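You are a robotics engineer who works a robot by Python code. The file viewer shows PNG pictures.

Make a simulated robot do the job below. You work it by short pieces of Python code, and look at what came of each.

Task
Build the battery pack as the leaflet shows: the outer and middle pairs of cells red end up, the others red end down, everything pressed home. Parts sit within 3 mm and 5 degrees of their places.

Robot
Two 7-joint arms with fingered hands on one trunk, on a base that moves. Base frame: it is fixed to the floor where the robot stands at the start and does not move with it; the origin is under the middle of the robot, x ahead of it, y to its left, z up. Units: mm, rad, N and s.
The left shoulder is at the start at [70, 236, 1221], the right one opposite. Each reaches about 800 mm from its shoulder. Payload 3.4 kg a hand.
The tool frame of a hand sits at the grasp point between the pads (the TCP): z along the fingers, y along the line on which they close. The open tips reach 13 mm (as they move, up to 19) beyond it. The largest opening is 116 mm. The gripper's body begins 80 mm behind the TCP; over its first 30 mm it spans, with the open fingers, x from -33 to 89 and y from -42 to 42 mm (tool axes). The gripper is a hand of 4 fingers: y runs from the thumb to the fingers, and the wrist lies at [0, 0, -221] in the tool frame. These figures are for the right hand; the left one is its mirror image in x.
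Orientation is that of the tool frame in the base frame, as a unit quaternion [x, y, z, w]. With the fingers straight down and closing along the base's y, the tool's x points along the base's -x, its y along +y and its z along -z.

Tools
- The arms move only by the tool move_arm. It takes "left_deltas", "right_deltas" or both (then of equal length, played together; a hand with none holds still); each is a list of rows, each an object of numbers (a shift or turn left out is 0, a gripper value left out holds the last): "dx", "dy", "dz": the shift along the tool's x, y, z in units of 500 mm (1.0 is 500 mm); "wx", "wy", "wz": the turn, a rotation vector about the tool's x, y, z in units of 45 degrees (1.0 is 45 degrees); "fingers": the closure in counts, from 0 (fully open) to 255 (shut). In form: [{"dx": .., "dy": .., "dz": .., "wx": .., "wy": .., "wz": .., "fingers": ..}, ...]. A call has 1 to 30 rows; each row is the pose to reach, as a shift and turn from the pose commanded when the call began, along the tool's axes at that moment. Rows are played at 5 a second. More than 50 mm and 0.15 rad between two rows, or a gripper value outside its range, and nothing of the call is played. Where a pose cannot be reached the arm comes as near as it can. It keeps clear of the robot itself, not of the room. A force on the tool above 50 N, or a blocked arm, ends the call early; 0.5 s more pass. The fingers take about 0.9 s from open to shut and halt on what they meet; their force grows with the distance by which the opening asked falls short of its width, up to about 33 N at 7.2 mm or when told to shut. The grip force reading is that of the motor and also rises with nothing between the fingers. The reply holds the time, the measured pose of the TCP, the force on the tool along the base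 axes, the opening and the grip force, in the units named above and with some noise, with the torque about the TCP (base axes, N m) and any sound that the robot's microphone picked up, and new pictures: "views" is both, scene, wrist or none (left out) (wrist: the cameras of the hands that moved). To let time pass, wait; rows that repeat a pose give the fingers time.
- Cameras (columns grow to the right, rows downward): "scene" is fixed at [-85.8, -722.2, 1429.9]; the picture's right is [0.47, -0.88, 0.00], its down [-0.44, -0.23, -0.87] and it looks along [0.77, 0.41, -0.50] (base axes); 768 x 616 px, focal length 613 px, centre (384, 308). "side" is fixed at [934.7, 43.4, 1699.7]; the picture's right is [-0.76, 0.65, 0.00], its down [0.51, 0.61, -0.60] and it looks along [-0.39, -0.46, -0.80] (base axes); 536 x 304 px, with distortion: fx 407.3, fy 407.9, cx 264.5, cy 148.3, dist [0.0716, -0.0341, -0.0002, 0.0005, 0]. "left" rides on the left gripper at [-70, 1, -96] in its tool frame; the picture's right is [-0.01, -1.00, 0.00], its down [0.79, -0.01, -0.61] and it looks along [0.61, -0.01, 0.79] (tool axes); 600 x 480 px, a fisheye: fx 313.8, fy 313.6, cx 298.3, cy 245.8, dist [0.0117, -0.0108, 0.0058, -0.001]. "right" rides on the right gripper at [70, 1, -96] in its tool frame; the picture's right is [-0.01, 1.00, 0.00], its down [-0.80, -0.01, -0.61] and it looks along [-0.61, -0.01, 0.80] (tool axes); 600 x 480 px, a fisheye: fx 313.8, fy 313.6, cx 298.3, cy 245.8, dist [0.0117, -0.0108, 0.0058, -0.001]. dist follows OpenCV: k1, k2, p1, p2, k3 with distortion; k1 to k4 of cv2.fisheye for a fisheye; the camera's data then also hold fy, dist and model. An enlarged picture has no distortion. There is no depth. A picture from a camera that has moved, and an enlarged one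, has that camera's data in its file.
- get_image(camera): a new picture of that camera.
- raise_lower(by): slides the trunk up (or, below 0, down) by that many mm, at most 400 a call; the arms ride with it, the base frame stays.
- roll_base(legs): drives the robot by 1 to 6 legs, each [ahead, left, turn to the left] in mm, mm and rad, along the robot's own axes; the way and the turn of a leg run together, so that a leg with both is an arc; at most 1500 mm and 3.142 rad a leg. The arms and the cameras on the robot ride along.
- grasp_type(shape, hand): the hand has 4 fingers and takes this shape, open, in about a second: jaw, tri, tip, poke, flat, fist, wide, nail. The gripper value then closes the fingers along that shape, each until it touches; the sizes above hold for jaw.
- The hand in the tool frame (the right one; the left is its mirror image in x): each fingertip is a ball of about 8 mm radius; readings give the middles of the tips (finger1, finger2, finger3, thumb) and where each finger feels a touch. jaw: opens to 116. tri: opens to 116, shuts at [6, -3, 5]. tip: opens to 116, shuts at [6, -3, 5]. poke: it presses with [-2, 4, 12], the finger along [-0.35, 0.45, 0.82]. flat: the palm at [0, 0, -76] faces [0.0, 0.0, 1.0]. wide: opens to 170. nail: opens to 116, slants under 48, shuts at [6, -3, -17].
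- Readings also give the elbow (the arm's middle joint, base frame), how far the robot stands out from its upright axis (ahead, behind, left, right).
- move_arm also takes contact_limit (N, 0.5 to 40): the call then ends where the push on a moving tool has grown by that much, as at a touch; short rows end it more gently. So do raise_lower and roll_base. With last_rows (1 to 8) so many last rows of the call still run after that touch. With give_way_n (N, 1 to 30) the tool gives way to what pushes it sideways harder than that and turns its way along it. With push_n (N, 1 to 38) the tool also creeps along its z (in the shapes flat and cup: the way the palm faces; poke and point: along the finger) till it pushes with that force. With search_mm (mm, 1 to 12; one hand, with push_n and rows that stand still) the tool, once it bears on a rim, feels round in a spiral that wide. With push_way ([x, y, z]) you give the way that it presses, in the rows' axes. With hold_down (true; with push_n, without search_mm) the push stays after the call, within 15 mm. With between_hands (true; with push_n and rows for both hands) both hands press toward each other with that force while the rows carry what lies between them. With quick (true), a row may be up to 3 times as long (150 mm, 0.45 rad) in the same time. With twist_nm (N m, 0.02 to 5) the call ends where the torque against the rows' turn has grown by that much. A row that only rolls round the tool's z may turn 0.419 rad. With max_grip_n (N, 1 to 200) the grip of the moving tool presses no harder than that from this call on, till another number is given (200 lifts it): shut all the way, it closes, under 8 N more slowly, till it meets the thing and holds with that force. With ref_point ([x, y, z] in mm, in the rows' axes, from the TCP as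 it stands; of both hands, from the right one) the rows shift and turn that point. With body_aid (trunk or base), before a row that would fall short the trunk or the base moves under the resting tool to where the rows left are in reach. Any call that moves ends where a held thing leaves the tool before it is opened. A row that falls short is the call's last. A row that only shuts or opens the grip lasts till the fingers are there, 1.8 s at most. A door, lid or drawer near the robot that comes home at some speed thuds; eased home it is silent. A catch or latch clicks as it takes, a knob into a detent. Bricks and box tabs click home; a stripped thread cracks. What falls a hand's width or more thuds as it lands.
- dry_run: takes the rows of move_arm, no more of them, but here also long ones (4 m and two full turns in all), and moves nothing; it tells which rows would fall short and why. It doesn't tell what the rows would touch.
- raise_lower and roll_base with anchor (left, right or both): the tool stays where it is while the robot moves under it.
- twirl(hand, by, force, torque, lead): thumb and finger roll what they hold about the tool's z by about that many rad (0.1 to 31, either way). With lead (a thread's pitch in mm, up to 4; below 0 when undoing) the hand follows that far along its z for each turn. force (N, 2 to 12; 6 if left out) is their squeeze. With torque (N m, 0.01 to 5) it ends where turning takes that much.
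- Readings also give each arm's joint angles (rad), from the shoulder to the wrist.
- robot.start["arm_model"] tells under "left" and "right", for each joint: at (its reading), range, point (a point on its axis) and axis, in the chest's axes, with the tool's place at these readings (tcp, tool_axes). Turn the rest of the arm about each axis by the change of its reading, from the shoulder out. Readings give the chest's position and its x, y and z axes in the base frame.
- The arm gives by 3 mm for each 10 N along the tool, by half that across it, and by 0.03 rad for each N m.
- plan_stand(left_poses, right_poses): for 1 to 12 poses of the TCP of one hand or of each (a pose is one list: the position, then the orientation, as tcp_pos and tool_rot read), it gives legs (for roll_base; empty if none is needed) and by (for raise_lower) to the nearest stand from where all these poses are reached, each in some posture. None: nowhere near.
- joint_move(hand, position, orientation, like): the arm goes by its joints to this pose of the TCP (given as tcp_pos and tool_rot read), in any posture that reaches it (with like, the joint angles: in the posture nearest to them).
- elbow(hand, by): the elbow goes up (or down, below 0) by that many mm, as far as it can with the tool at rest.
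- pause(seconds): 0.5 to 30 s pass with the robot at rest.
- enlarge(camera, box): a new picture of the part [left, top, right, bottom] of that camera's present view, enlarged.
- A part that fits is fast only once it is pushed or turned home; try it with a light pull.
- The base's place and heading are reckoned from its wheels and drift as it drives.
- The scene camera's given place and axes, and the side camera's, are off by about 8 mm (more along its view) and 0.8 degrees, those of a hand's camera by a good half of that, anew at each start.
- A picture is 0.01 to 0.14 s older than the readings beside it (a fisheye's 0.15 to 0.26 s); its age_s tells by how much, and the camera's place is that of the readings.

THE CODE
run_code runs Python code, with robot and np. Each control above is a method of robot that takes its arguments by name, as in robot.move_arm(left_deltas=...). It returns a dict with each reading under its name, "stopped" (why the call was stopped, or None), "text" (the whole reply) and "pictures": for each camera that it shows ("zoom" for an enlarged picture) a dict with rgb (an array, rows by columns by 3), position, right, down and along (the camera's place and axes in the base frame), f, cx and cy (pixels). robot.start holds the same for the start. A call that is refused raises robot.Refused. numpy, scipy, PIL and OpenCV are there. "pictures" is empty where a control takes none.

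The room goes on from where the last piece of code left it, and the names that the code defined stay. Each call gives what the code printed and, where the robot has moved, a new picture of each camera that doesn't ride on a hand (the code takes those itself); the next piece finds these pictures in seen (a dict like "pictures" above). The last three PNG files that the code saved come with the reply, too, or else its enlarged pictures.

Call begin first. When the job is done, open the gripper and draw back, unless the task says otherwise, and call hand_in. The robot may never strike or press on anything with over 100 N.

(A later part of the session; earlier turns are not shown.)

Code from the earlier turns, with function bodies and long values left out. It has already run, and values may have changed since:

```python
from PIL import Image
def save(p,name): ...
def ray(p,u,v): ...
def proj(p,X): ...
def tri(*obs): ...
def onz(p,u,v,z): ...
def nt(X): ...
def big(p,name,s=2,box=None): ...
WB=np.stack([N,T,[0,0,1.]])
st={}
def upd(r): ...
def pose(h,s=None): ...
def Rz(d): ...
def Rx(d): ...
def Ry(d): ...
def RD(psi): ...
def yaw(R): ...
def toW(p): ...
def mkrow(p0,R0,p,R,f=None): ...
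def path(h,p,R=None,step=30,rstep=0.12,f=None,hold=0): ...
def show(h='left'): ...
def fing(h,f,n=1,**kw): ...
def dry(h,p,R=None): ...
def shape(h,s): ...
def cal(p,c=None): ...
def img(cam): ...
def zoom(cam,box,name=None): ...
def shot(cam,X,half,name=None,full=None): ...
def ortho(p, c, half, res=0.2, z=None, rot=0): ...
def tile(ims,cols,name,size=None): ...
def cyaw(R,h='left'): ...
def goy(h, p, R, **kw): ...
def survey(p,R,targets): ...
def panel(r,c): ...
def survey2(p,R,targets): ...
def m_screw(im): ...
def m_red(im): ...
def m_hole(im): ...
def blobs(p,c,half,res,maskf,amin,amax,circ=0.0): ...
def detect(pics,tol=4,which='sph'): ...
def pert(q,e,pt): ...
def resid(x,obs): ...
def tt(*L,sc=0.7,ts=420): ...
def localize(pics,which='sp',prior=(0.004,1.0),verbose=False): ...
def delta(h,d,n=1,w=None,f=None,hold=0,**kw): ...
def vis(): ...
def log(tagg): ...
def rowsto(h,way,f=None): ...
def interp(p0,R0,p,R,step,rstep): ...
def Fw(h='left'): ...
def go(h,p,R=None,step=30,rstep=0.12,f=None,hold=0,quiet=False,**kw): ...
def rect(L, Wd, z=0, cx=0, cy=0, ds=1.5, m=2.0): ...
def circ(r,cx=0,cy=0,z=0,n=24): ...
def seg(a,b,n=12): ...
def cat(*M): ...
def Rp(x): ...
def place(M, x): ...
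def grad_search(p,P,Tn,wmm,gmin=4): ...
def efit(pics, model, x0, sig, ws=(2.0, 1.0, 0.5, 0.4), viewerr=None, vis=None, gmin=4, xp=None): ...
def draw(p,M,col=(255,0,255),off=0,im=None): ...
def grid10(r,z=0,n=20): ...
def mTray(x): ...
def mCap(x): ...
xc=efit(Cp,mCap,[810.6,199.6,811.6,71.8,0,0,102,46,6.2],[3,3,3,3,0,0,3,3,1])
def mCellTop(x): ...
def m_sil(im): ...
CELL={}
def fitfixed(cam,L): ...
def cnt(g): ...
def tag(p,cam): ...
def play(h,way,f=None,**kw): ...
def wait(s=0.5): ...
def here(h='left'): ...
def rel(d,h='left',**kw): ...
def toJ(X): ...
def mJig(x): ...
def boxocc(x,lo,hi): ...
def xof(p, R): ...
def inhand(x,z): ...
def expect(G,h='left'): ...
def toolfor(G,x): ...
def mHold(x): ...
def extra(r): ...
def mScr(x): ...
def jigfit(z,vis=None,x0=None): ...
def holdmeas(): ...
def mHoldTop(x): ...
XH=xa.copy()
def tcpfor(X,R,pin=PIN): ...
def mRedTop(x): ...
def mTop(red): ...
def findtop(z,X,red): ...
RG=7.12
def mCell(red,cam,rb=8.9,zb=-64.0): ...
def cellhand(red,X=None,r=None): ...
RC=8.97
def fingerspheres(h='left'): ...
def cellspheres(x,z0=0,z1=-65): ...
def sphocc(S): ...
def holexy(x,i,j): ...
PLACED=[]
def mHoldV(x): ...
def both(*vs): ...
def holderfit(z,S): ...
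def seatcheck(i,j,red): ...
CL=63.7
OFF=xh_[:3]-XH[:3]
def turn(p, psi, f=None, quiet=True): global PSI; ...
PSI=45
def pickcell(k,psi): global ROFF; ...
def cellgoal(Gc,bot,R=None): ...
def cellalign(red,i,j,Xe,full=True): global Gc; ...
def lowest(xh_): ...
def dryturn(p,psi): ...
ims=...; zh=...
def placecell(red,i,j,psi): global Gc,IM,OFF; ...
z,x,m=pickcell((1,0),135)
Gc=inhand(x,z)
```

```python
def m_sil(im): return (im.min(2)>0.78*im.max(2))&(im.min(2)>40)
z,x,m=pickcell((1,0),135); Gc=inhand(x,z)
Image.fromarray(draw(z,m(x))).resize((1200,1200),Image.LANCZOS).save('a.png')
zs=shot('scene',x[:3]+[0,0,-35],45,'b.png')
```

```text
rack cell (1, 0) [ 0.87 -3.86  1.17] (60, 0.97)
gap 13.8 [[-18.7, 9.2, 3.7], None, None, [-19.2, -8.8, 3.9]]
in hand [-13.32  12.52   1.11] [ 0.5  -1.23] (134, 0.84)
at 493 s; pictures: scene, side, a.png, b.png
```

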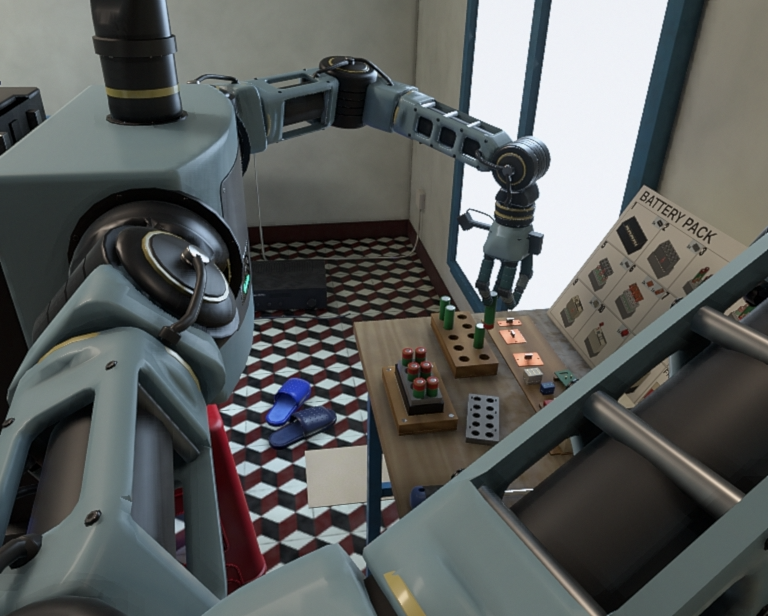

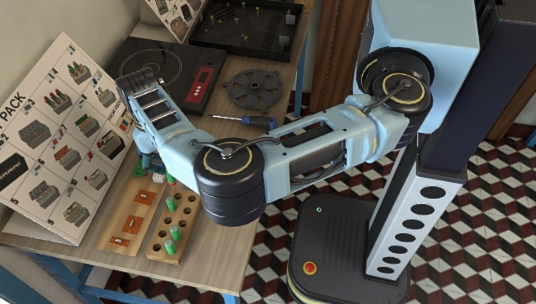

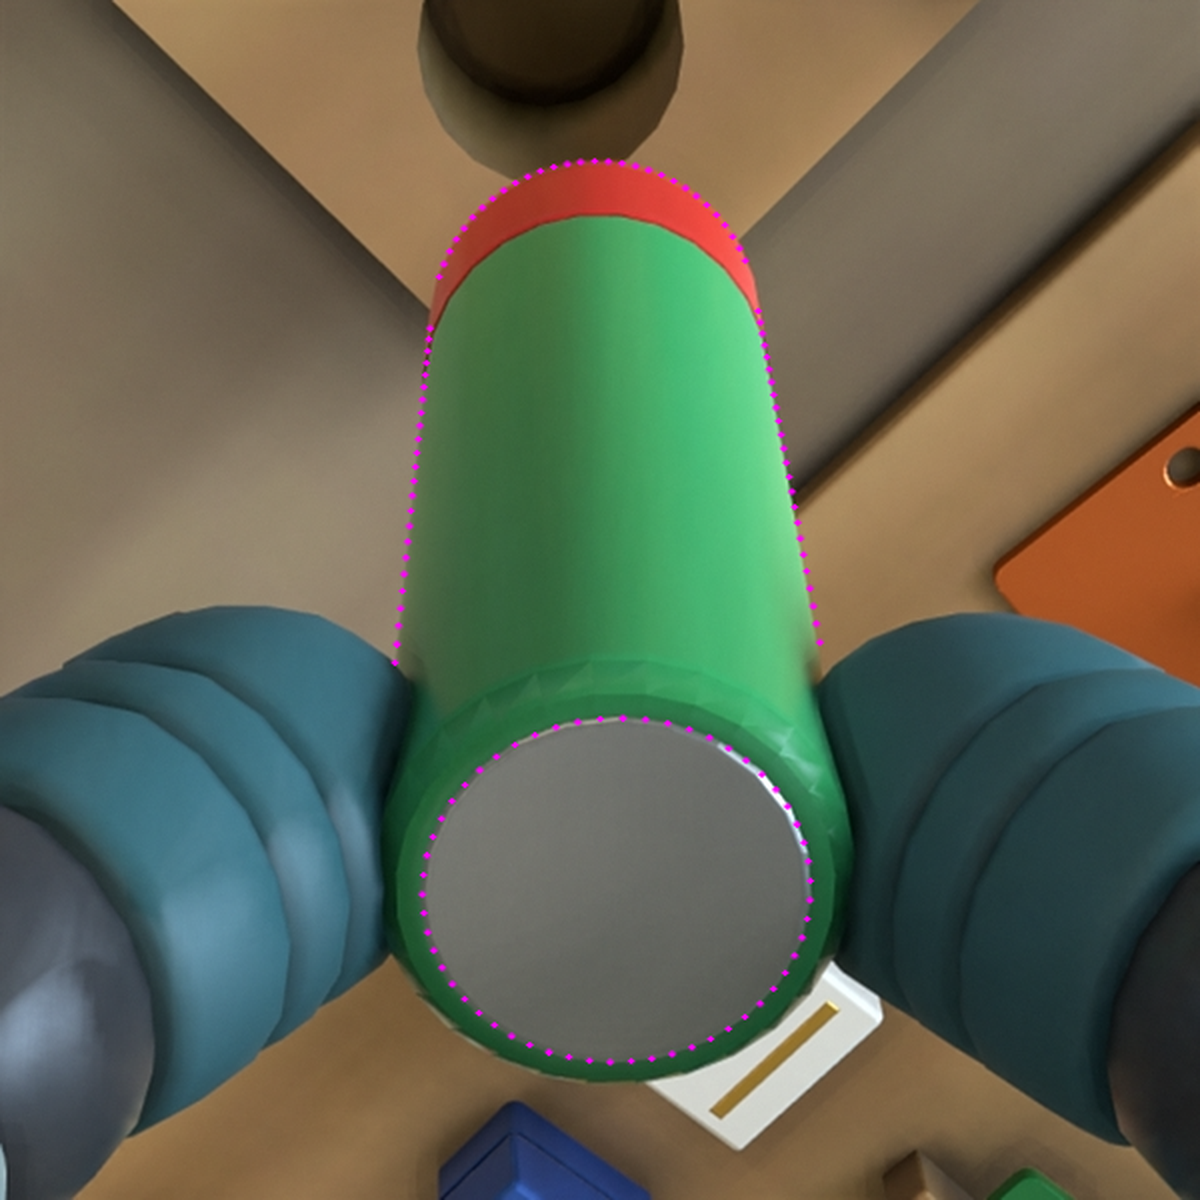

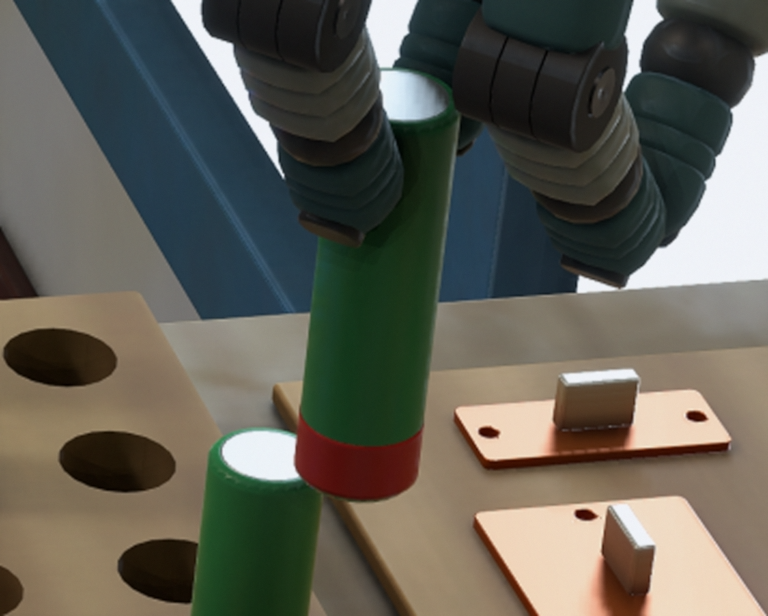

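```python
ims=[]
zh=placecell(0,-1,-1,180); ims+=[IM,zh]
z,x,m=pickcell((1,1),180); Gc=inhand(x,z); ims.append(z)
zh=placecell(0,1,-1,180); ims+=[IM,zh]
tile(ims,3,'a.png',0.8); shot('scene',XH[:3]+[0,0,10],55,'b.png')
```

```text
tilt [ 0.68 -0.68] (132, 0.86) holder [722.67 255.85 850.24  91.2 ] (110, 0.77) err [  1.41   0.37 -28.49]
  tilt [ 0.62 -0.78] (133, 0.83) holder [721.99 255.06 849.41  91.32] (105, 0.79) err [-0.83 -0.72 -5.73]
  tilt [ 0.61 -0.56] (133, 0.88) holder [722.39 255.46 849.59  91.28] (93, 0.87) err [ 0.39  0.23 -1.11]
  tilt [-1.31 -0.55] (130, 0.89) holder [722.17 255.44 849.78  91.28] (104, 0.78) err [-0.15  1.4  -1.32]
  tilt [-1.41 -0.69] (132, 0.86) holder [721.8  254.79 848.92  91.19] (94, 0.86) err [-0.57 -0.33 -2.42]
  entry force [ 0.24 -0.   -0.43]
  release 17.1 mm above the floor
holder [722.06 255.59 849.11  91.2 ] (90, 0.83) cell top rel. hole [-0.08 -0.11 23.96] (60, 0.93)
rack cell (1, 1) [ 1.68 -2.51  0.2 ] (60, 0.87)
gap 15.1 [[-19.0, 9.7, 3.6], None, None, [-21.0, -10.6, 5.1]]
in hand [-19.73   0.27   1.56] [ 0.29 -0.35] (134, 0.84)
  tilt [-0.78 -0.21] (131, 0.85) holder [721.7  256.18 850.35  91.18] (89, 0.69) err [ -0.05   1.52 -28.31]
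  tilt [-0.67 -0.27] (132, 0.86) holder [721.42 256.09 850.    91.2 ] (63, 0.75) err [-0.33 -0.23 -5.38]
  tilt [-0.8 -0.3] (134, 0.89) holder [722.22 256.05 849.79  91.17] (63, 0.79) err [ 0.71  0.05 -1.71]
  tilt [-0.8  -0.31] (134, 0.92) holder [722.3  256.3  849.87  91.2 ] (61, 0.79) err [ 0.21  0.28 -1.41]
  entry force [-0.01  0.33 -0.17]
  release 18.7 mm above the floor
holder [721.35 256.56 849.21  91.05] (62, 0.71) cell top rel. hole [-0.05  0.37 23.96] (60, 0.98)
at 538 s; pictures: scene, side, a.png, b.png
```

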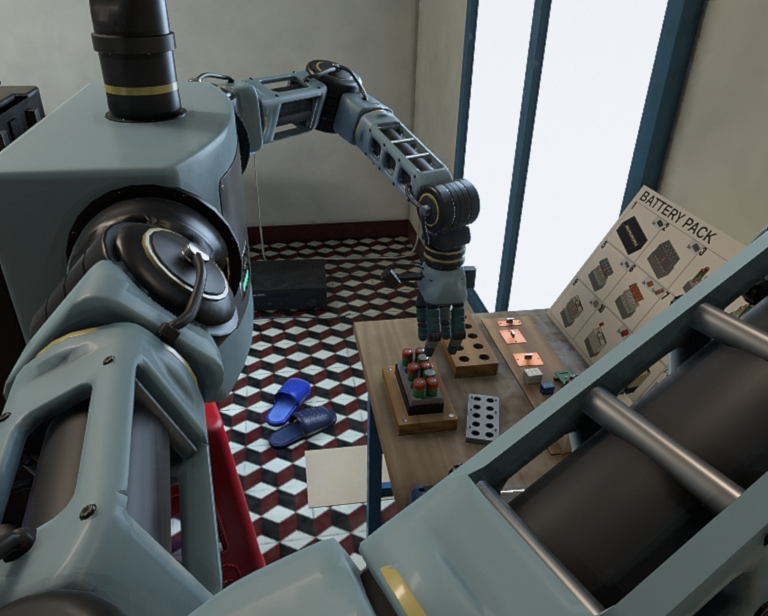

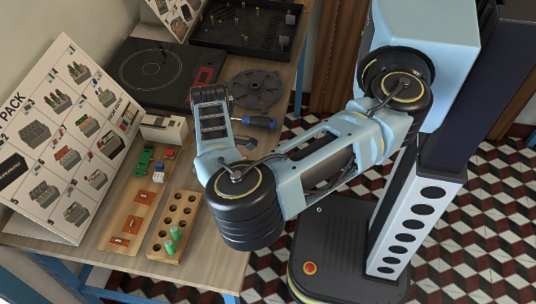

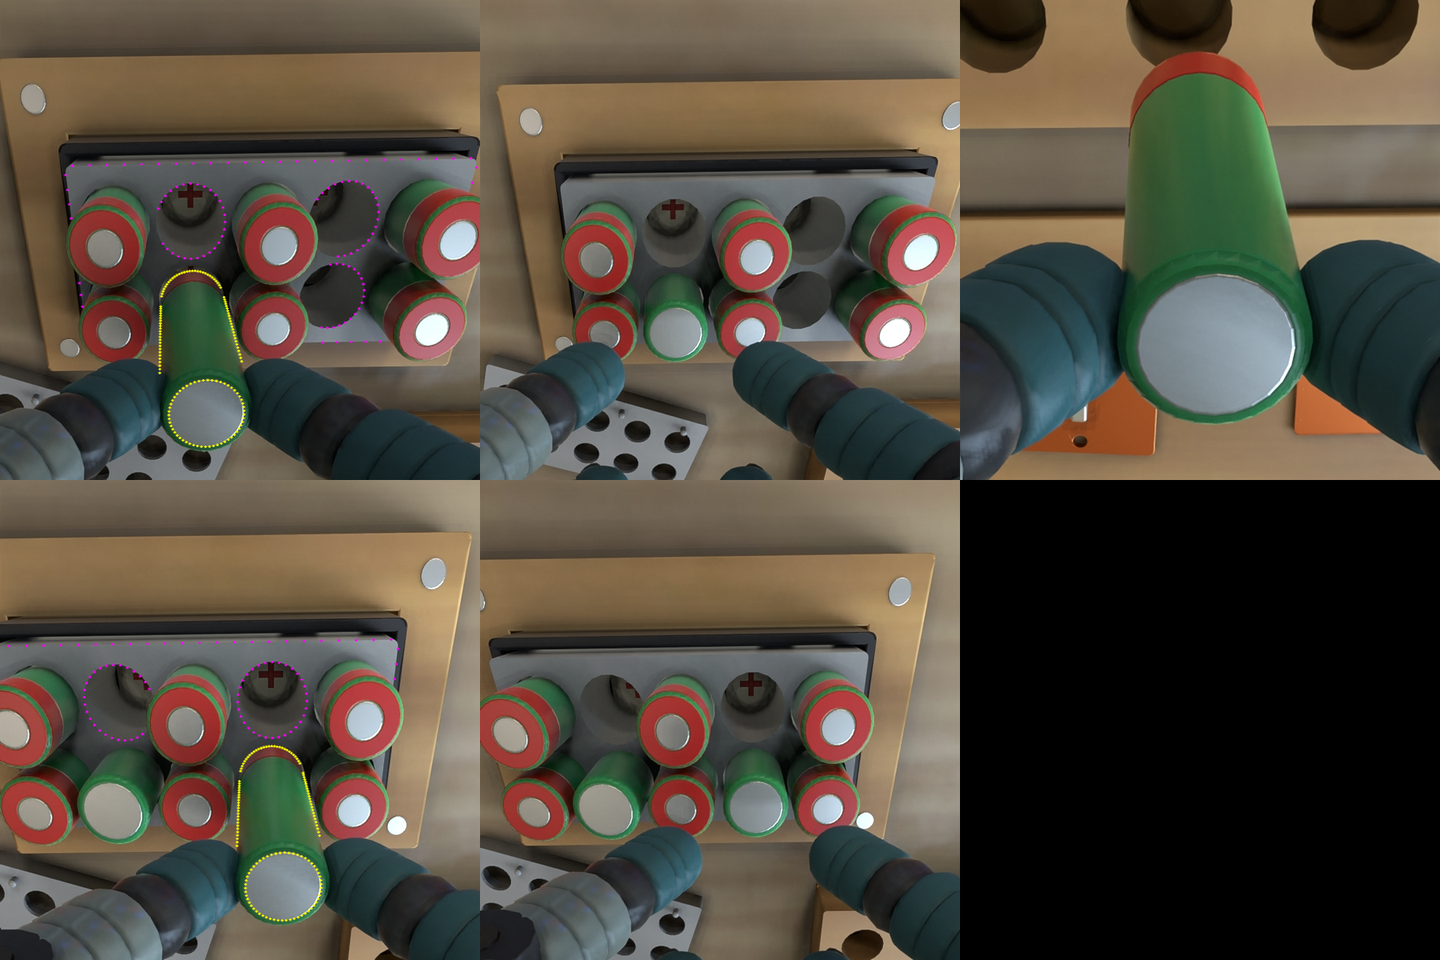

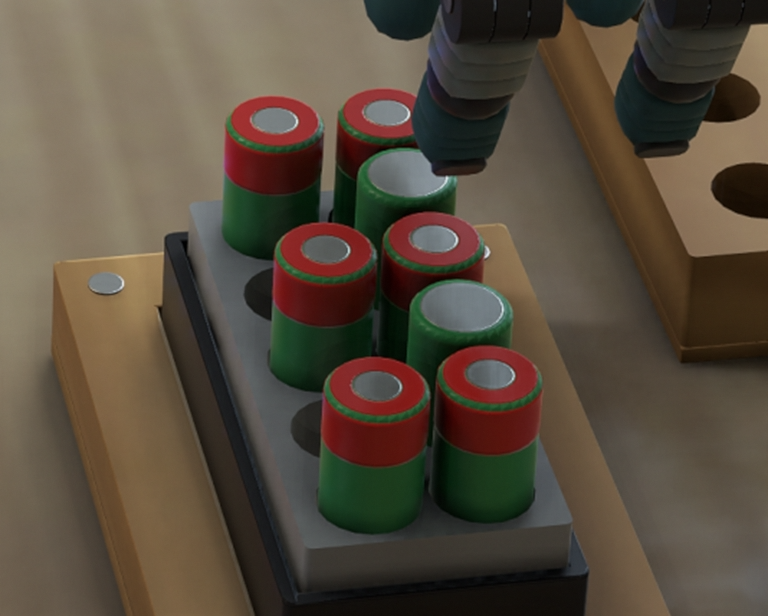

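```python
def mHoldV(x):
    parts=[rect(102.47,46.88)]+[circ(9.02,20*i,10*j,0,40) for i in range(-2,3) for j in(-1,1) if (i,j) not in [q[:2] for q in PLACED]]
    parts+=[circ(8.05,20*i,10*j,24.4,12) if red else circ(RG,20*i,10*j,24.0,12) for i,j,red in PLACED]
    return place(cat(*parts),x)
def holderfit(z,S):
    S2=list(S)
    for q in PLACED: S2=S2+cellspheres(np.r_[holexy(XH,*q[:2])+OFF+[0,0,24.5],0,0,0],0,-24)
    v1=sphocc(S);v2=sphocc(S2)
    v=lambda p,P: np.where(P[:,2]>XH[2]+15,v1(p,P),v2(p,P))
    x=efit([z],mHoldV,XH+np.r_[OFF,0,0,0],[2,2,1.5,0.7,0,0],ws=(2.0,1.2,0.8,0.6),vis=v,gmin=3)
    return x,v
ims=[]
z,x,m=pickcell((0,3),135); Gc=inhand(x,z); ims.append(z)
zh=placecell(0,-1,1,180); ims+=[IM,zh]
tile(ims,3,'a.png',0.8)
z,x,m=pickcell((0,4),180); Gc=inhand(x,z); ims.append(z)
zh=placecell(0,1,1,180); ims+=[IM,zh]
tile(ims,3,'a.png',0.8); shot('scene',XH[:3]+[0,0,10],55,'b.png')
```

```text
rack cell (0, 3) [ 0.59 -1.18  1.09] (60, 0.8)
gap 13.6 [[-19.0, 8.2, 3.8], None, None, [-18.3, -9.0, 4.0]]
in hand [-13.34  14.2    2.47] [-0.95 -0.39] (134, 0.95)
  tilt [ 0.37 -2.41] (110, 0.7) holder [720.77 255.83 849.62  91.26] (136, 0.73) err [ -2.46  -1.74 -28.65]
  tilt [ 0.5  -3.19] (108, 0.76) holder [720.67 254.8  849.99  89.63] (91, 0.68) err [-1.84 -0.92 -4.72]
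Traceback (most recent call last):
  File "code53", line 15, in <module>
    zh=placecell(0,-1,1,180); ims+=[IM,zh]
  File "code50", line 11, in placecell
    x,xh_,e,z,IM=cellalign(red,i,j,np.r_[expect(Gc),RC]); assert efit.q[1]>0.6 and np.linalg.norm(e[:2])<1.8
                                                                 ^^^^^^^^^^^^^^^^^^^^^^^^^^^^^^^^^^^^^^^^^^^
AssertionError
at 556 s; pictures: scene, side, 1225_zoom.png, 1230_zoom.png, 1232_zoom.png
```

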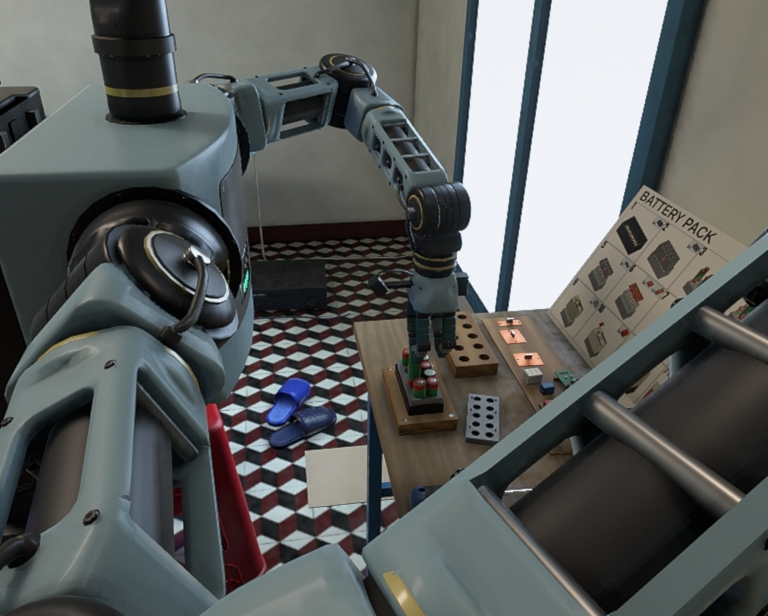

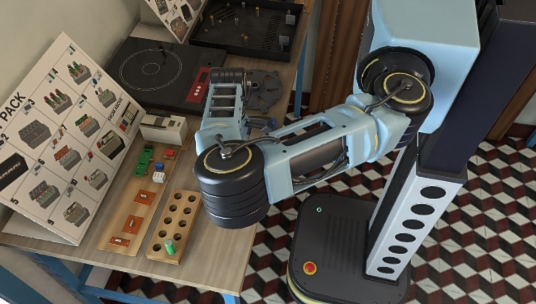

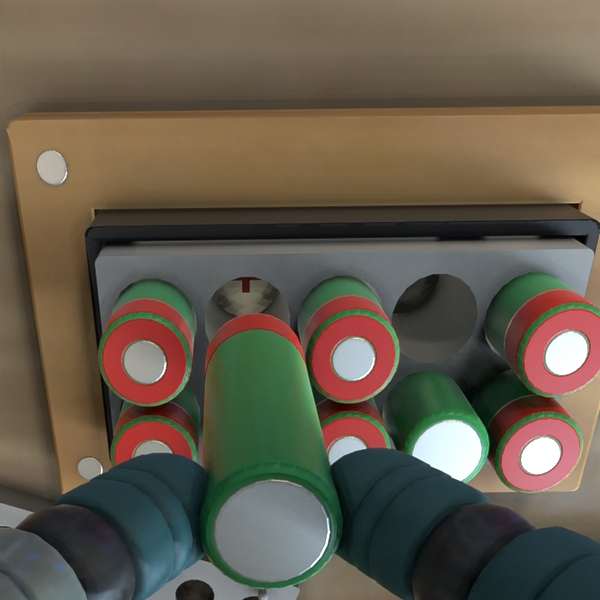

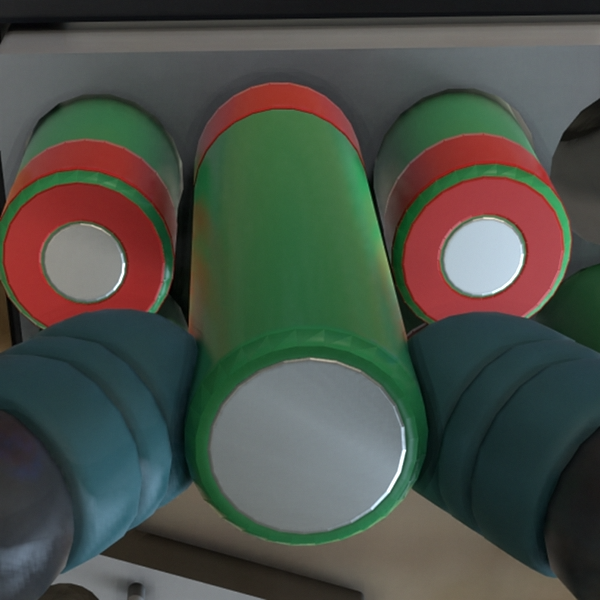

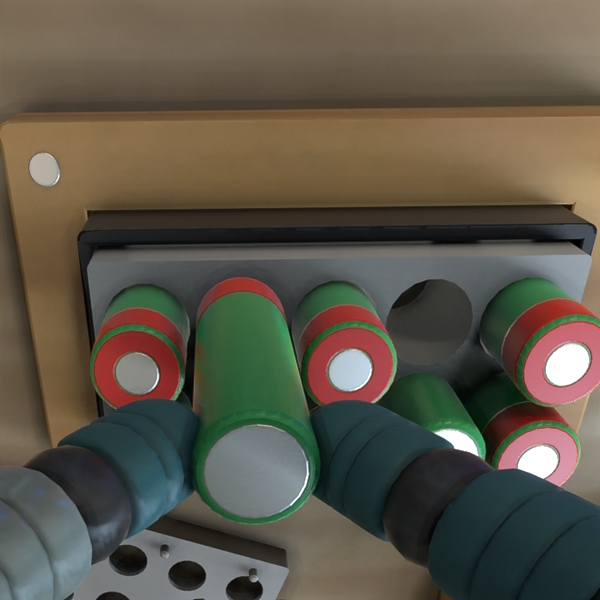

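```python
def arc(x,cam,r,zz,n=30):
    R=Rp(x); c=(cam-np.array(x[:3]))@R; d=np.hypot(c[0],c[1]); a=np.arctan2(c[1],c[0])+np.linspace(-0.85,0.85,n)*np.arccos(r/d)
    return place((np.c_[r*np.cos(a),r*np.sin(a),np.full(n,zz)],np.c_[-np.sin(a),np.cos(a),np.zeros(n)]),x)
zb=efit([z],lambda y: arc(x,z['position'],9.0,y[0]),[-53.5],[3],ws=(0.8,0.4,0.25))[0]; print('band',zb,efit.q)
mCell0=mCell
def mCell(red,cam):
    m0=mCell0(red,cam)
    return m0 if red else (lambda x: cat(m0(x),arc(x,cam,9.0,zb)))
Gc=inhand(x,z)
def holderfit(z,S):
    S2=list(S)
    for q in PLACED: S2=S2+cellspheres(np.r_[holexy(XH,*q[:2])+OFF+[0,0,24.5],0,0,0],0,-24)
    v1=sphocc(S);v2=sphocc(S2)
    v=lambda p,P: np.where(P[:,2]>XH[2]+15,v1(p,P),v2(p,P))
    best=None
    for d in [(0,0),(1.2,0),(-1.2,0),(0,1.2),(0,-1.2)]:
        x=efit([z],mHoldV,XH+np.r_[OFF[0]+d[0],OFF[1]+d[1],OFF[2],0.2,0,0],[2,2,1.0,0.2,0,0],ws=(1.2,0.8,0.6),vis=v,gmin=3)
        if best is None or efit.q[0]*efit.q[1]>best[1][0]*best[1][1]: best=(x,efit.q)
    efit.q=best[1]
    return best[0],v
x_,xh_,e,z_,IM=cellalign(0,-1,1,np.r_[expect(Gc),RC])
Image.fromarray(IM).resize((1200,1200),Image.LANCZOS).save('a.png'); shot('scene',holexy(XH,-1,1)+[0,0,10],30,'b.png')
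```

```text
band -53.92875647335305 (30, 0.97)
  tilt [-0.4  -0.78] (163, 0.9) holder [721.39 255.21 849.71  91.22] (86, 0.81) err [ 2.56  0.28 -5.68]
at 556 s; pictures: a.png, b.png
```

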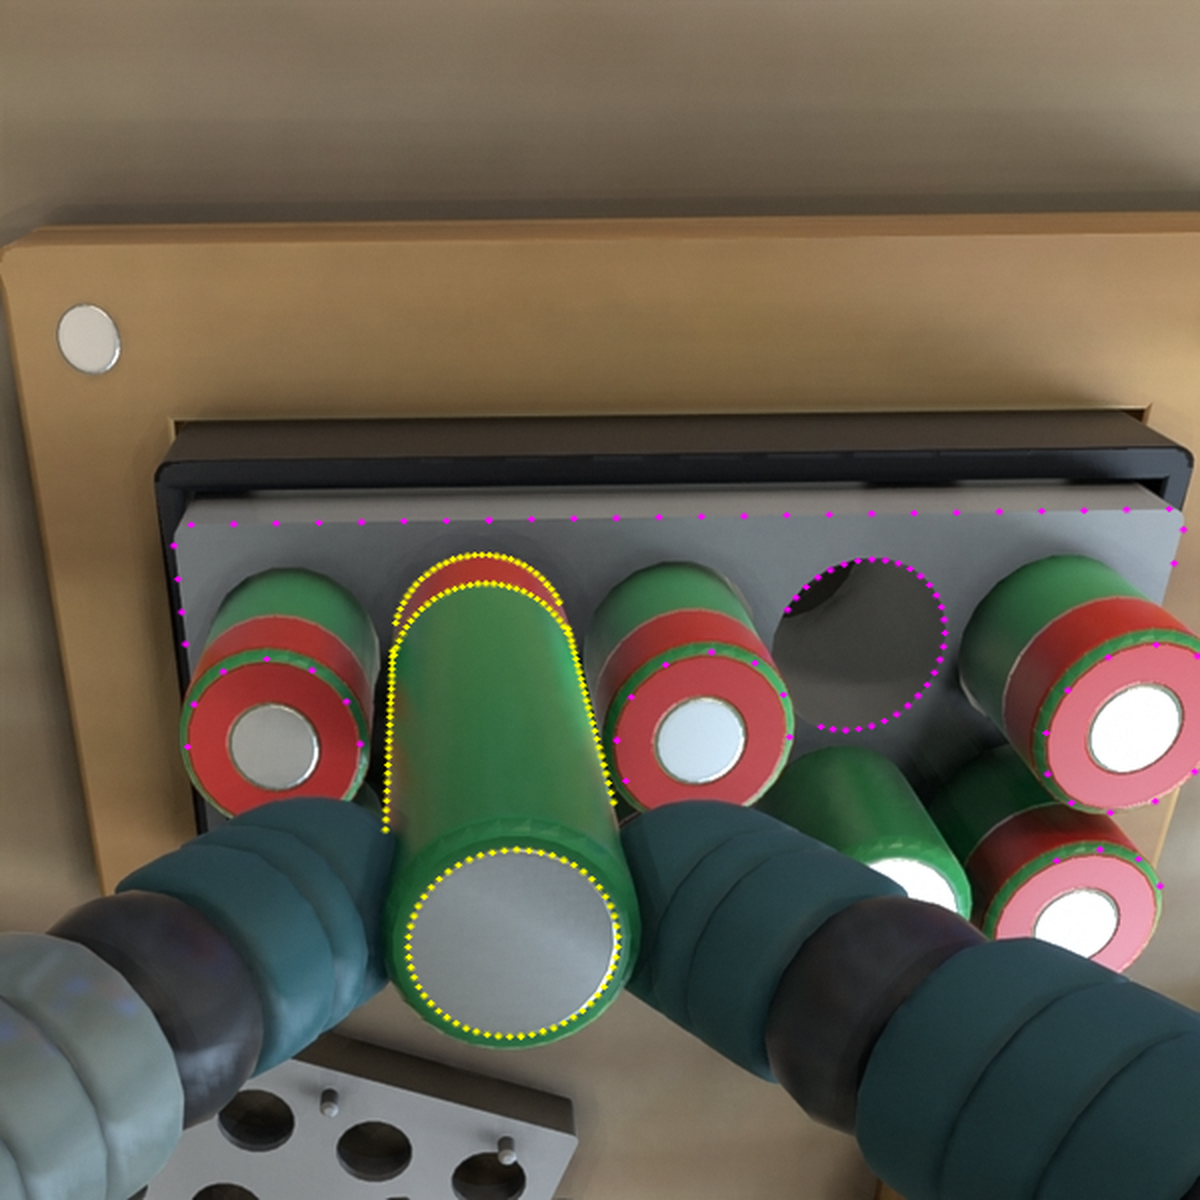

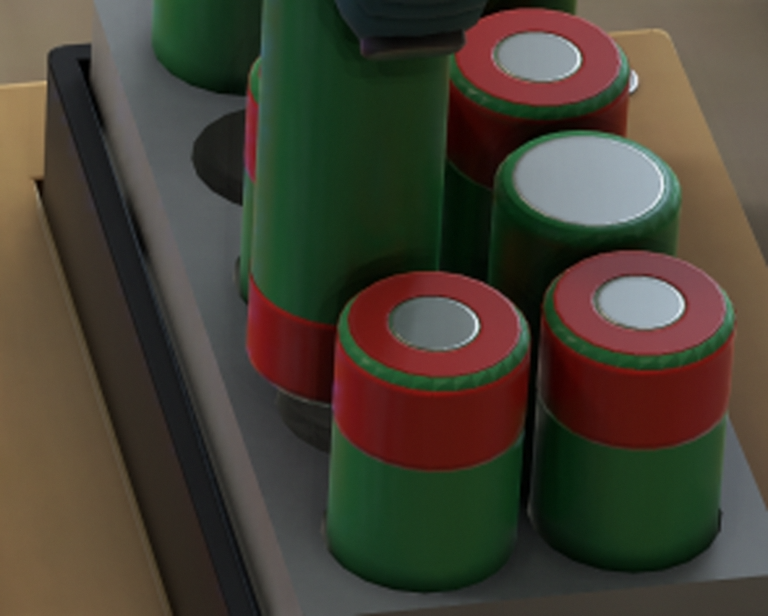

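```python
def insertcell(red,i,j):
    global OFF,Gc,IM
    x,xh_,e,z,IM=cellalign(red,i,j,np.r_[expect(Gc),RC]); assert efit.q[1]>0.6 and np.linalg.norm(e[:2])<1.8
    for attempt in range(5):
        for k in range(3):
            if np.linalg.norm(e[:2])<0.35 and -e[2]<2.6 and k>0: break
            if -e[2]<3.5: rel([0,0,3],quiet=True); e=e-[0,0,3]
            rel([0.8*e[0],0.8*e[1],e[2]+1.5],quiet=True); wait()
            x,xh_,e,z,IM=cellalign(red,i,j,np.r_[expect(Gc),RC]); assert np.linalg.norm(e[:2])<1.8
        z0=here()[2]+e[2]
        r=go('left',[here()[0]+0.7*e[0],here()[1]+0.7*e[1],z0-2.5],step=2,hold=2,quiet=True); F=WB@np.array(st['left_mean force']); print('  entry force',F)
        if F[2]<1.5:
            r=rel([0,0,-5],step=2,contact_limit=3,quiet=True)
            if not r['stopped']: break
        go('left',[*here()[:2],z0+4.5],quiet=True); wait()
        x,xh_,e,z,IM=cellalign(red,i,j,np.r_[expect(Gc),RC])
    else: raise RuntimeError('no entry')
    lean=(x[:3]-(x[:3]+Rp(x)@[0,0,-CL]))[:2]
    zf=z0-38.6; zl=max(zf,lowest(xh_)); print('  release',round(zl-zf,1),'mm above the floor')
    r=go('left',[*(here()[:2]-lean*(z0-zl)/CL),zl],step=3,contact_limit=4,quiet=True)
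    assert not r['stopped'] or here()[2]<zf+3
    fing('left',cnt(25)); wait(); rel([0,0,max(10,905-here()[2])],step=8,quiet=True); wait()
    PLACED.append((i,j,red))
    xh_,x,zh=seatcheck(i,j,red); OFF=xh_[:3]-XH[:3]
    return zh
def placecell(red,i,j,psi):
    global OFF,Gc,IM
    H0=holexy(XH,i,j)+OFF
    turn(cellgoal(Gc,H0+[0,0,40],RD(psi)),psi)
    go('left',cellgoal(Gc,H0+[0,0,30]),quiet=True); wait()
    x,xh_,e,z,IM=cellalign(red,i,j,np.r_[expect(Gc),RC]); assert efit.q[1]>0.6 and np.linalg.norm(e[:2])<3
    OFF=xh_[:3]-XH[:3]
    if np.linalg.norm(e[:2])>0.6: rel([e[0],e[1],-1.5],quiet=True); e=e-[e[0],e[1],-1.5]
    r=rel([e[0],e[1],e[2]+5],step=3,contact_limit=3,quiet=True); assert not r['stopped']; wait()
    return insertcell(red,i,j)
OFF=xh_[:3]-XH[:3]
rel([e[0]*0.85,e[1],0],step=1.2); wait()
zh=insertcell(0,-1,1); ims+=[IM,zh]
z,x,m=pickcell((0,4),180); Gc=inhand(x,z); ims.append(z)
zh=placecell(0,1,1,180); ims+=[IM,zh]
tile(ims,3,'a.png',0.8); shot('scene',XH[:3]+[0,0,10],55,'b.png')
```

```text
left p [729.45 233.44 917.3 ] yaw 179.9 z [ 0.  0. -1.] F [-0.62  0.35 -0.3 ] gap 13.5 grip 10.3 stop None
  tilt [-0.43  0.06] (164, 0.86) holder [721.3  255.33 849.16  91.22] (87, 0.83) err [ 1.59  0.18 -6.31]
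  tilt [-0.3  -0.74] (163, 0.87) holder [721.44 255.39 848.83  91.19] (88, 0.82) err [-0.73 -0.09 -1.89]
  tilt [-0.34 -0.74] (163, 0.89) holder [720.61 255.57 849.4   91.25] (100, 0.8) err [-0.97  0.23 -0.86]
  tilt [-0.27 -0.1 ] (164, 0.89) holder [721.14 256.13 849.74  91.23] (89, 0.81) err [ 1.32  0.57 -1.21]
  entry force [ 0.55 -0.13  2.57]
  tilt [0.22 0.06] (163, 0.85) holder [721.13 255.98 849.35  91.21] (92, 0.82) err [ 0.5  -0.16 -4.74]
  tilt [0.42 0.02] (164, 0.88) holder [721.41 255.58 849.5   91.23] (95, 0.77) err [ 0.35 -0.61 -1.32]
  tilt [ 0.49 -0.73] (164, 0.86) holder [721.48 255.74 848.96  91.19] (94, 0.78) err [-0.99 -0.11 -2.13]
  tilt [0.32 0.  ] (164, 0.87) holder [721.41 255.75 849.    91.19] (85, 0.84) err [ 0.78  0.16 -1.31]
  entry force [ 0.48 -0.16 -0.78]
  release 18.9 mm above the floor
holder [721.08 255.49 848.99  91.19] (117, 0.74) cell top rel. hole [ 0.41  0.43 23.7 ] (60, 0.97)
rack cell (0, 4) [0.69 0.32 0.34] (60, 0.87)
gap 12.7 [[-21.3, 9.0, 5.2], None, None, [-20.4, -8.8, 4.2]]
in hand [-19.66  -0.35   1.56] [0.71 0.11] (164, 0.82)
  tilt [ 0.88 -0.15] (164, 0.9) holder [721.49 257.33 849.69  91.22] (110, 0.68) err [  0.54   1.8  -29.94]
  tilt [ 0.12 -0.07] (164, 0.89) holder [721.06 256.76 849.07  91.29] (81, 0.73) err [-0.35 -0.02 -5.64]
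  tilt [ 0.03 -0.2 ] (160, 0.88) holder [721.52 256.49 849.19  91.18] (66, 0.73) err [ 0.3  -0.2  -1.34]
  tilt [ 0.02 -0.16] (164, 0.9) holder [721.35 256.97 849.04  91.2 ] (68, 0.71) err [-0.08  0.43 -1.63]
  tilt [ 0.02 -0.16] (164, 0.9) holder [721.03 257.38 848.85  91.19] (75, 0.69) err [-0.33  0.5  -1.67]
  entry force [0.84 0.43 2.98]
  tilt [-0.04 -0.1 ] (162, 0.9) holder [721.04 256.62 849.68  91.2 ] (68, 0.72) err [ 0.02 -0.56 -3.75]
  tilt [-0.02 -0.14] (164, 0.93) holder [721.09 257.15 849.53  91.27] (68, 0.71) err [-0.04  0.42 -1.58]
  tilt [-0.02 -0.14] (164, 0.91) holder [720.87 257.45 849.31  91.28] (66, 0.73) err [-0.22  0.39 -1.75]
  tilt [ 0.81 -0.2 ] (163, 0.87) holder [721.28 256.63 849.31  91.24] (75, 0.68) err [ 0.37 -1.46 -1.34]
  entry force [ 0.04 -0.29 -0.47]
  release 18.1 mm above the floor
holder [720.95 256.94 848.84  91.32] (98, 0.74) cell top rel. hole [-0.14  0.   23.97] (60, 0.97)
at 620 s; pictures: scene, side, a.png, b.png
```

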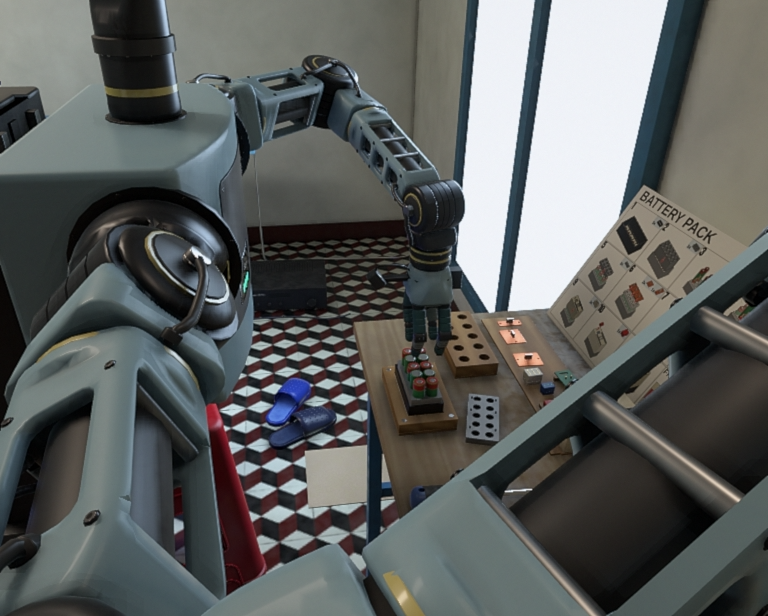

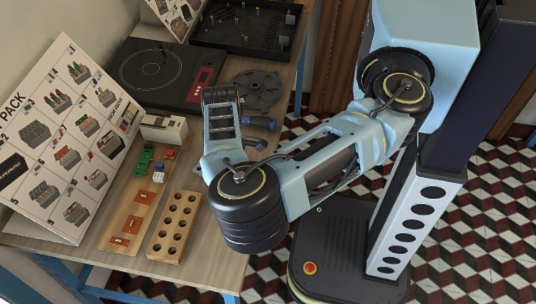

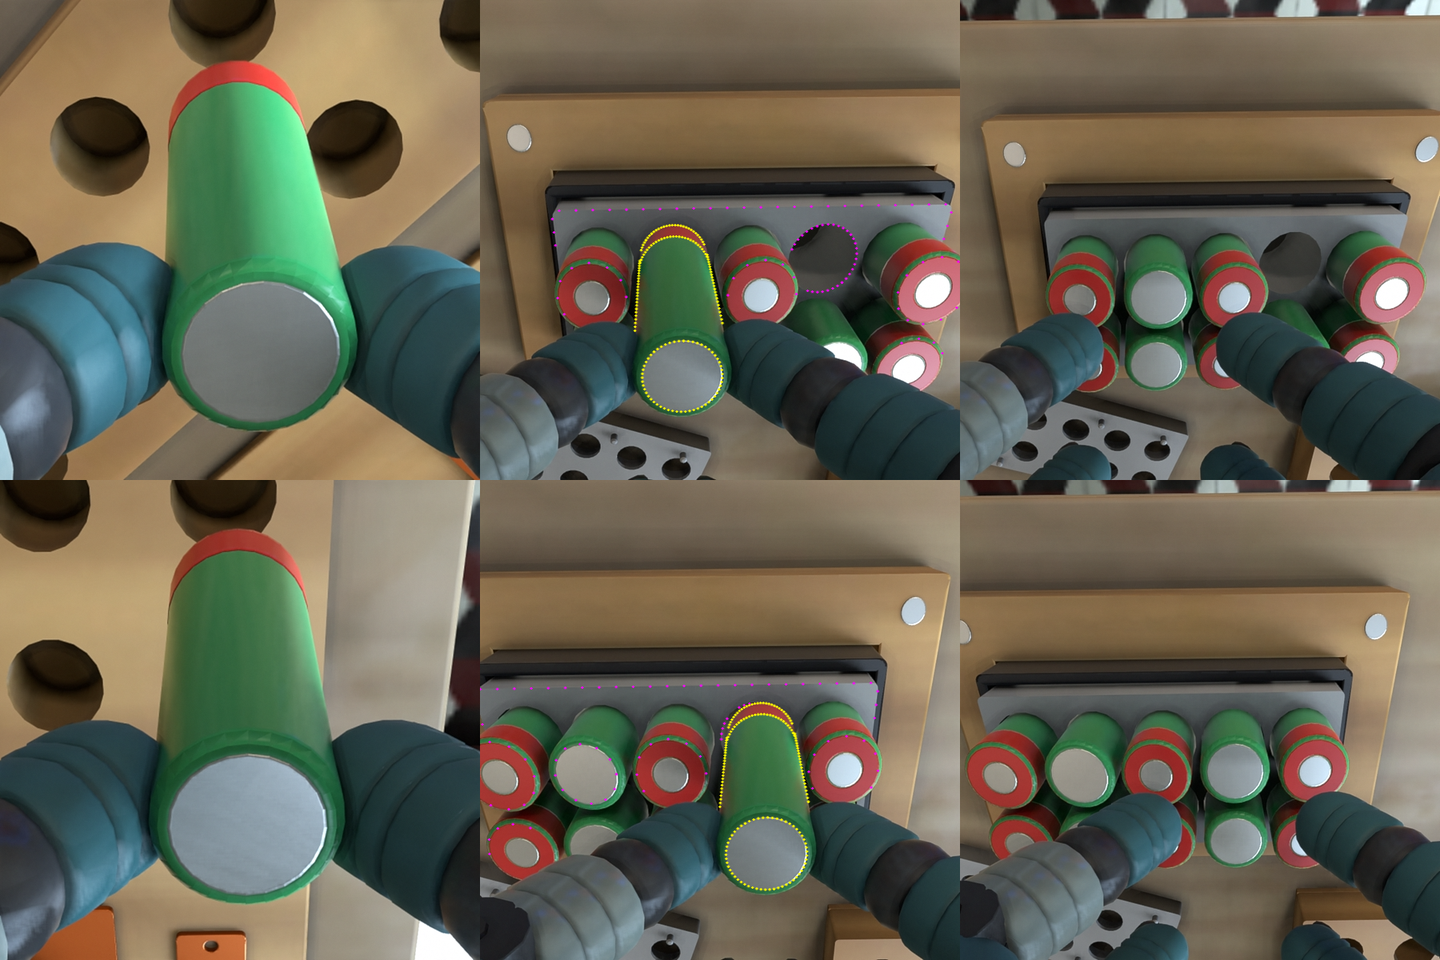

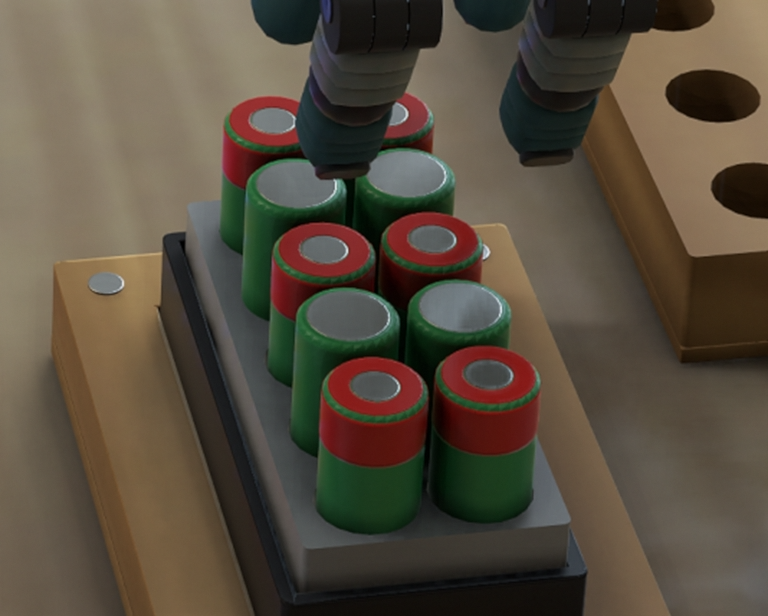

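```python
def press(F=20,maxd=14,h='left'):
    r=rel([0,0,-maxd],step=1.5,contact_limit=3,quiet=True)
    if not r['stopped']: print('  no touch',here()); return None
    z0=here()[2]; log=[]
    for k in range(14):
        r=rel([0,0,-1.5],step=1.5,hold=2,quiet=True); f=st['left_mean force'][2]; log.append((round(pose(h)[0][2]-z0,1),round(f,1)))
        if f>F or r['stopped']: break
    print('  touch at',round(z0,1),log)
    go(h,[*here()[:2],z0+6],step=4,quiet=True); return z0
XH2=xh_.copy()
turn([722,257,915],91); fing('left',cnt(60)); wait()
def allcells():
    zh=shot('left',XH[:3]+[0,0,20],62); x=efit([zh],mHoldV,XH+np.r_[OFF,0.2,0,0],[2,2,1.5,0.5,0,0],ws=(2,1.2,0.8,0.6),vis=lambda p,P:P[:,2]>860); 
    T_=[]
    for i,j,red in sorted(PLACED):
        top=holexy(x,i,j)+[0,0,24.3]; z=shot('left',top,14); y=efit([z],mTop(red),[*top,0,0,0],[2,2,3,0,0,0],ws=(1.0,0.35,0.25)); T_.append(y[:3]-holexy(x,i,j))
    print(x[:4],efit.q); print(np.array(T_).T); return x,zh
x,zh=allcells(); OFF=x[:3]-XH[:3]
fing('left',255,max_grip_n=200)
for j in(1,-1):
    for i in(-1,0,1):
        c=holexy(x,i,j); go('left',[c[0]+0.7,c[1],895],quiet=True); press(24)
go('left',[722,257,915],f=cnt(60)); wait()
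x,zh=allcells(); OFF=x[:3]-XH[:3]; save(zh,'a.png')
```

```text
[720.46 257.08 849.37  91.43] (72, 0.96)
[[-0.07  0.26  0.03  0.22 -0.08  0.45  0.2  -0.08  0.81  0.13]
 [ 0.25  0.02 -0.83 -0.08 -0.02 -0.31 -0.17 -0.45 -0.43  0.14]
 [24.58 24.56 23.62 23.78 24.64 24.35 23.26 23.25 24.56 24.3 ]]
   >> stopped in row 8 (left hand): the force on the tool changed by as much as was asked; the commanded pose now lies on the row's line, as far along as the tool got
  touch at 888.4 [(np.float64(-0.1), 3.2), (np.float64(-0.3), 8.3), (np.float64(-0.4), 12.5), (np.float64(-0.4), 15.2), (np.float64(-0.5), 20.0), (np.float64(-0.7), 23.1), (np.float64(-0.7), 27.8)]
   >> stopped in row 8 (left hand): the force on the tool changed by as much as was asked; the commanded pose now lies on the row's line, as far along as the tool got
  touch at 889.3 [(np.float64(-1.3), 2.9), (np.float64(-1.4), 6.2), (np.float64(-1.5), 11.6), (np.float64(-1.5), 14.6), (np.float64(-1.6), 19.9), (np.float64(-1.6), 23.4), (np.float64(-1.6), 28.0)]
   >> stopped in row 7 (left hand): the force on the tool changed by as much as was asked; the commanded pose now lies on the row's line, as far along as the tool got
  touch at 887.9 [(np.float64(-0.7), 3.0), (np.float64(-0.8), 6.2), (np.float64(-0.8), 11.2), (np.float64(-0.9), 14.8), (np.float64(-0.9), 19.7), (np.float64(-0.9), 22.6), (np.float64(-1.0), 25.8)]
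   >> stopped in row 8 (left hand): the force on the tool changed by as much as was asked; the commanded pose now lies on the row's line, as far along as the tool got
  touch at 888.4 [(np.float64(-0.1), 3.7), (np.float64(-0.3), 8.5), (np.float64(-0.3), 11.5), (np.float64(-0.3), 14.4), (np.float64(-0.4), 20.0), (np.float64(0.4), 23.0), (np.float64(0.4), 27.9)]
   >> stopped in row 8 (left hand): the force on the tool changed by as much as was asked; the commanded pose now lies on the row's line, as far along as the tool got
  touch at 889.5 [(np.float64(-0.1), 3.2), (np.float64(-0.2), 6.8), (np.float64(-0.3), 11.3), (np.float64(-0.3), 14.6), (np.float64(-0.4), 17.9), (np.float64(-0.4), 22.9), (np.float64(-0.4), 25.6)]
   >> stopped in row 7 (left hand): the force on the tool changed by as much as was asked; the commanded pose now lies on the row's line, as far along as the tool got
  touch at 888.7 [(np.float64(0.0), 3.4), (np.float64(-0.1), 8.1), (np.float64(-0.2), 12.0), (np.float64(-0.2), 14.6), (np.float64(-0.3), 19.6), (np.float64(-0.3), 23.0), (np.float64(-0.3), 27.9)]
left p [721.64 258.29 915.5 ] yaw 91.1 z [-0.  0. -1.] F [0.19 0.74 0.6 ] gap 52.9 grip 0.1 stop None
[720.61 256.93 849.81  91.3 ] (72, 0.96)
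[[-0.05  0.2  -0.03  0.15  0.03  0.46  0.17 -0.02  0.82  0.07]
 [ 0.01 -0.26 -1.11 -0.12 -0.35 -0.41 -0.21 -0.56 -0.59  0.1 ]
 [24.32 24.29 23.45 23.54 24.43 24.16 23.07 23.1  24.42 24.2 ]]
at 683 s; pictures: scene, side, a.png
```

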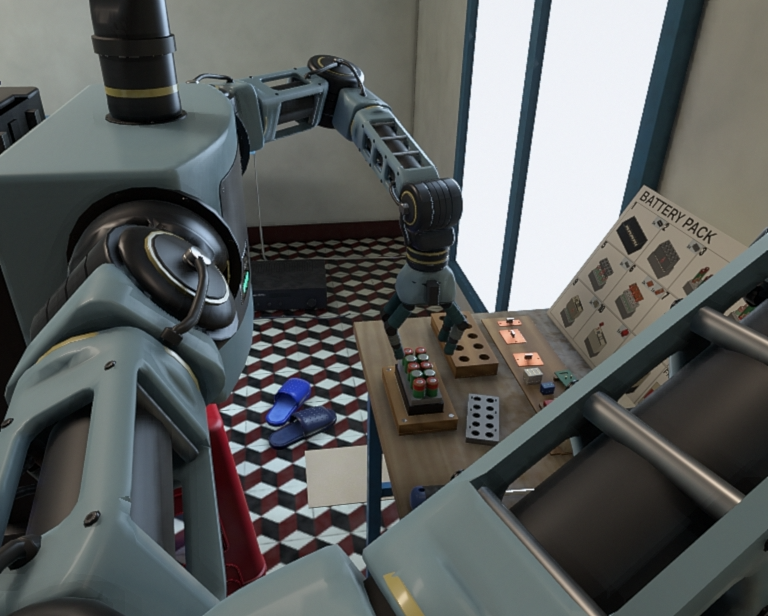

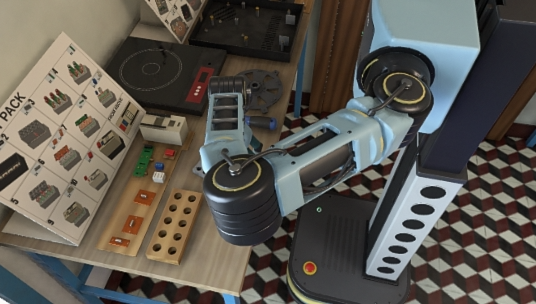

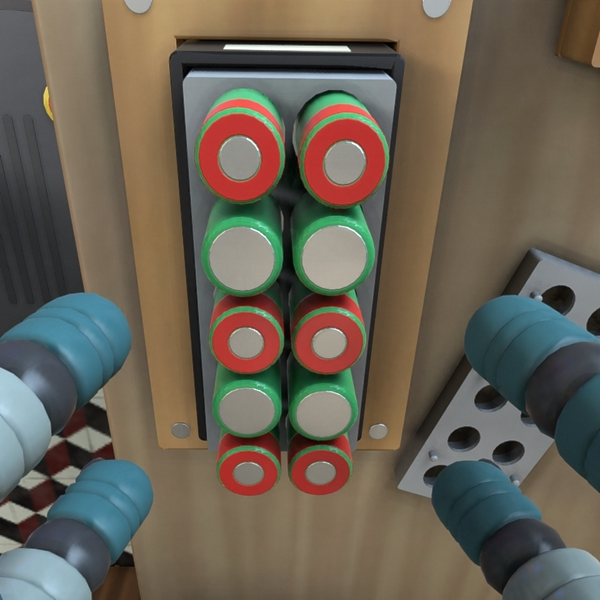

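```python
XCELL=x.copy(); 
def mCap(x): return place(cat(rect(102.79,47.04),grid10(6.15)),x)
PC=np.array([0,0.7,4.5])
turn([810.5,199.6,900],161.8,f=0)
go('left',[810.5,199.6,845],step=15); wait()
z=shot('left',xc[:3],66); x=efit([z],mCap,xc[:6],[2,2,2,1,0,0],ws=(3,2,1,0.5,0.4),vis=sphocc(fingerspheres())); print(x,efit.q)
R=RD(x[3]+90); PSI=x[3]+90
go('left',tcpfor([x[0],x[1],820],R,PC),R,step=6); wait()
z=shot('left',xc[:3],66); x=efit([z],mCap,x,[2,2,2,1,0,0],vis=sphocc(fingerspheres())); print(x,efit.q,here())
Image.fromarray(draw(z,mCap(x))).resize((1200,1200),Image.LANCZOS).save('a.png'); shot('scene',xc[:3],70,'b.png')
```

```text
left p [810.07 198.61 843.9 ] yaw 161.8 z [ 0. -0. -1.] F [-0.96 -0.27 -0.6 ] gap 115.0 grip 0.1 stop None
[811.88 198.36 809.93  71.75   0.     0.  ] (275, 0.93)
left p [813.23 197.96 824.4 ] yaw 162.0 z [ 0. -0. -1.] F [-0.18  0.26 -0.1 ] gap 115.0 grip 0.0 stop None
[811.21 198.17 809.32  71.75   0.     0.  ] (272, 0.93) [812.1  199.02 824.5 ]
at 689 s; pictures: scene, side, a.png, b.png
```

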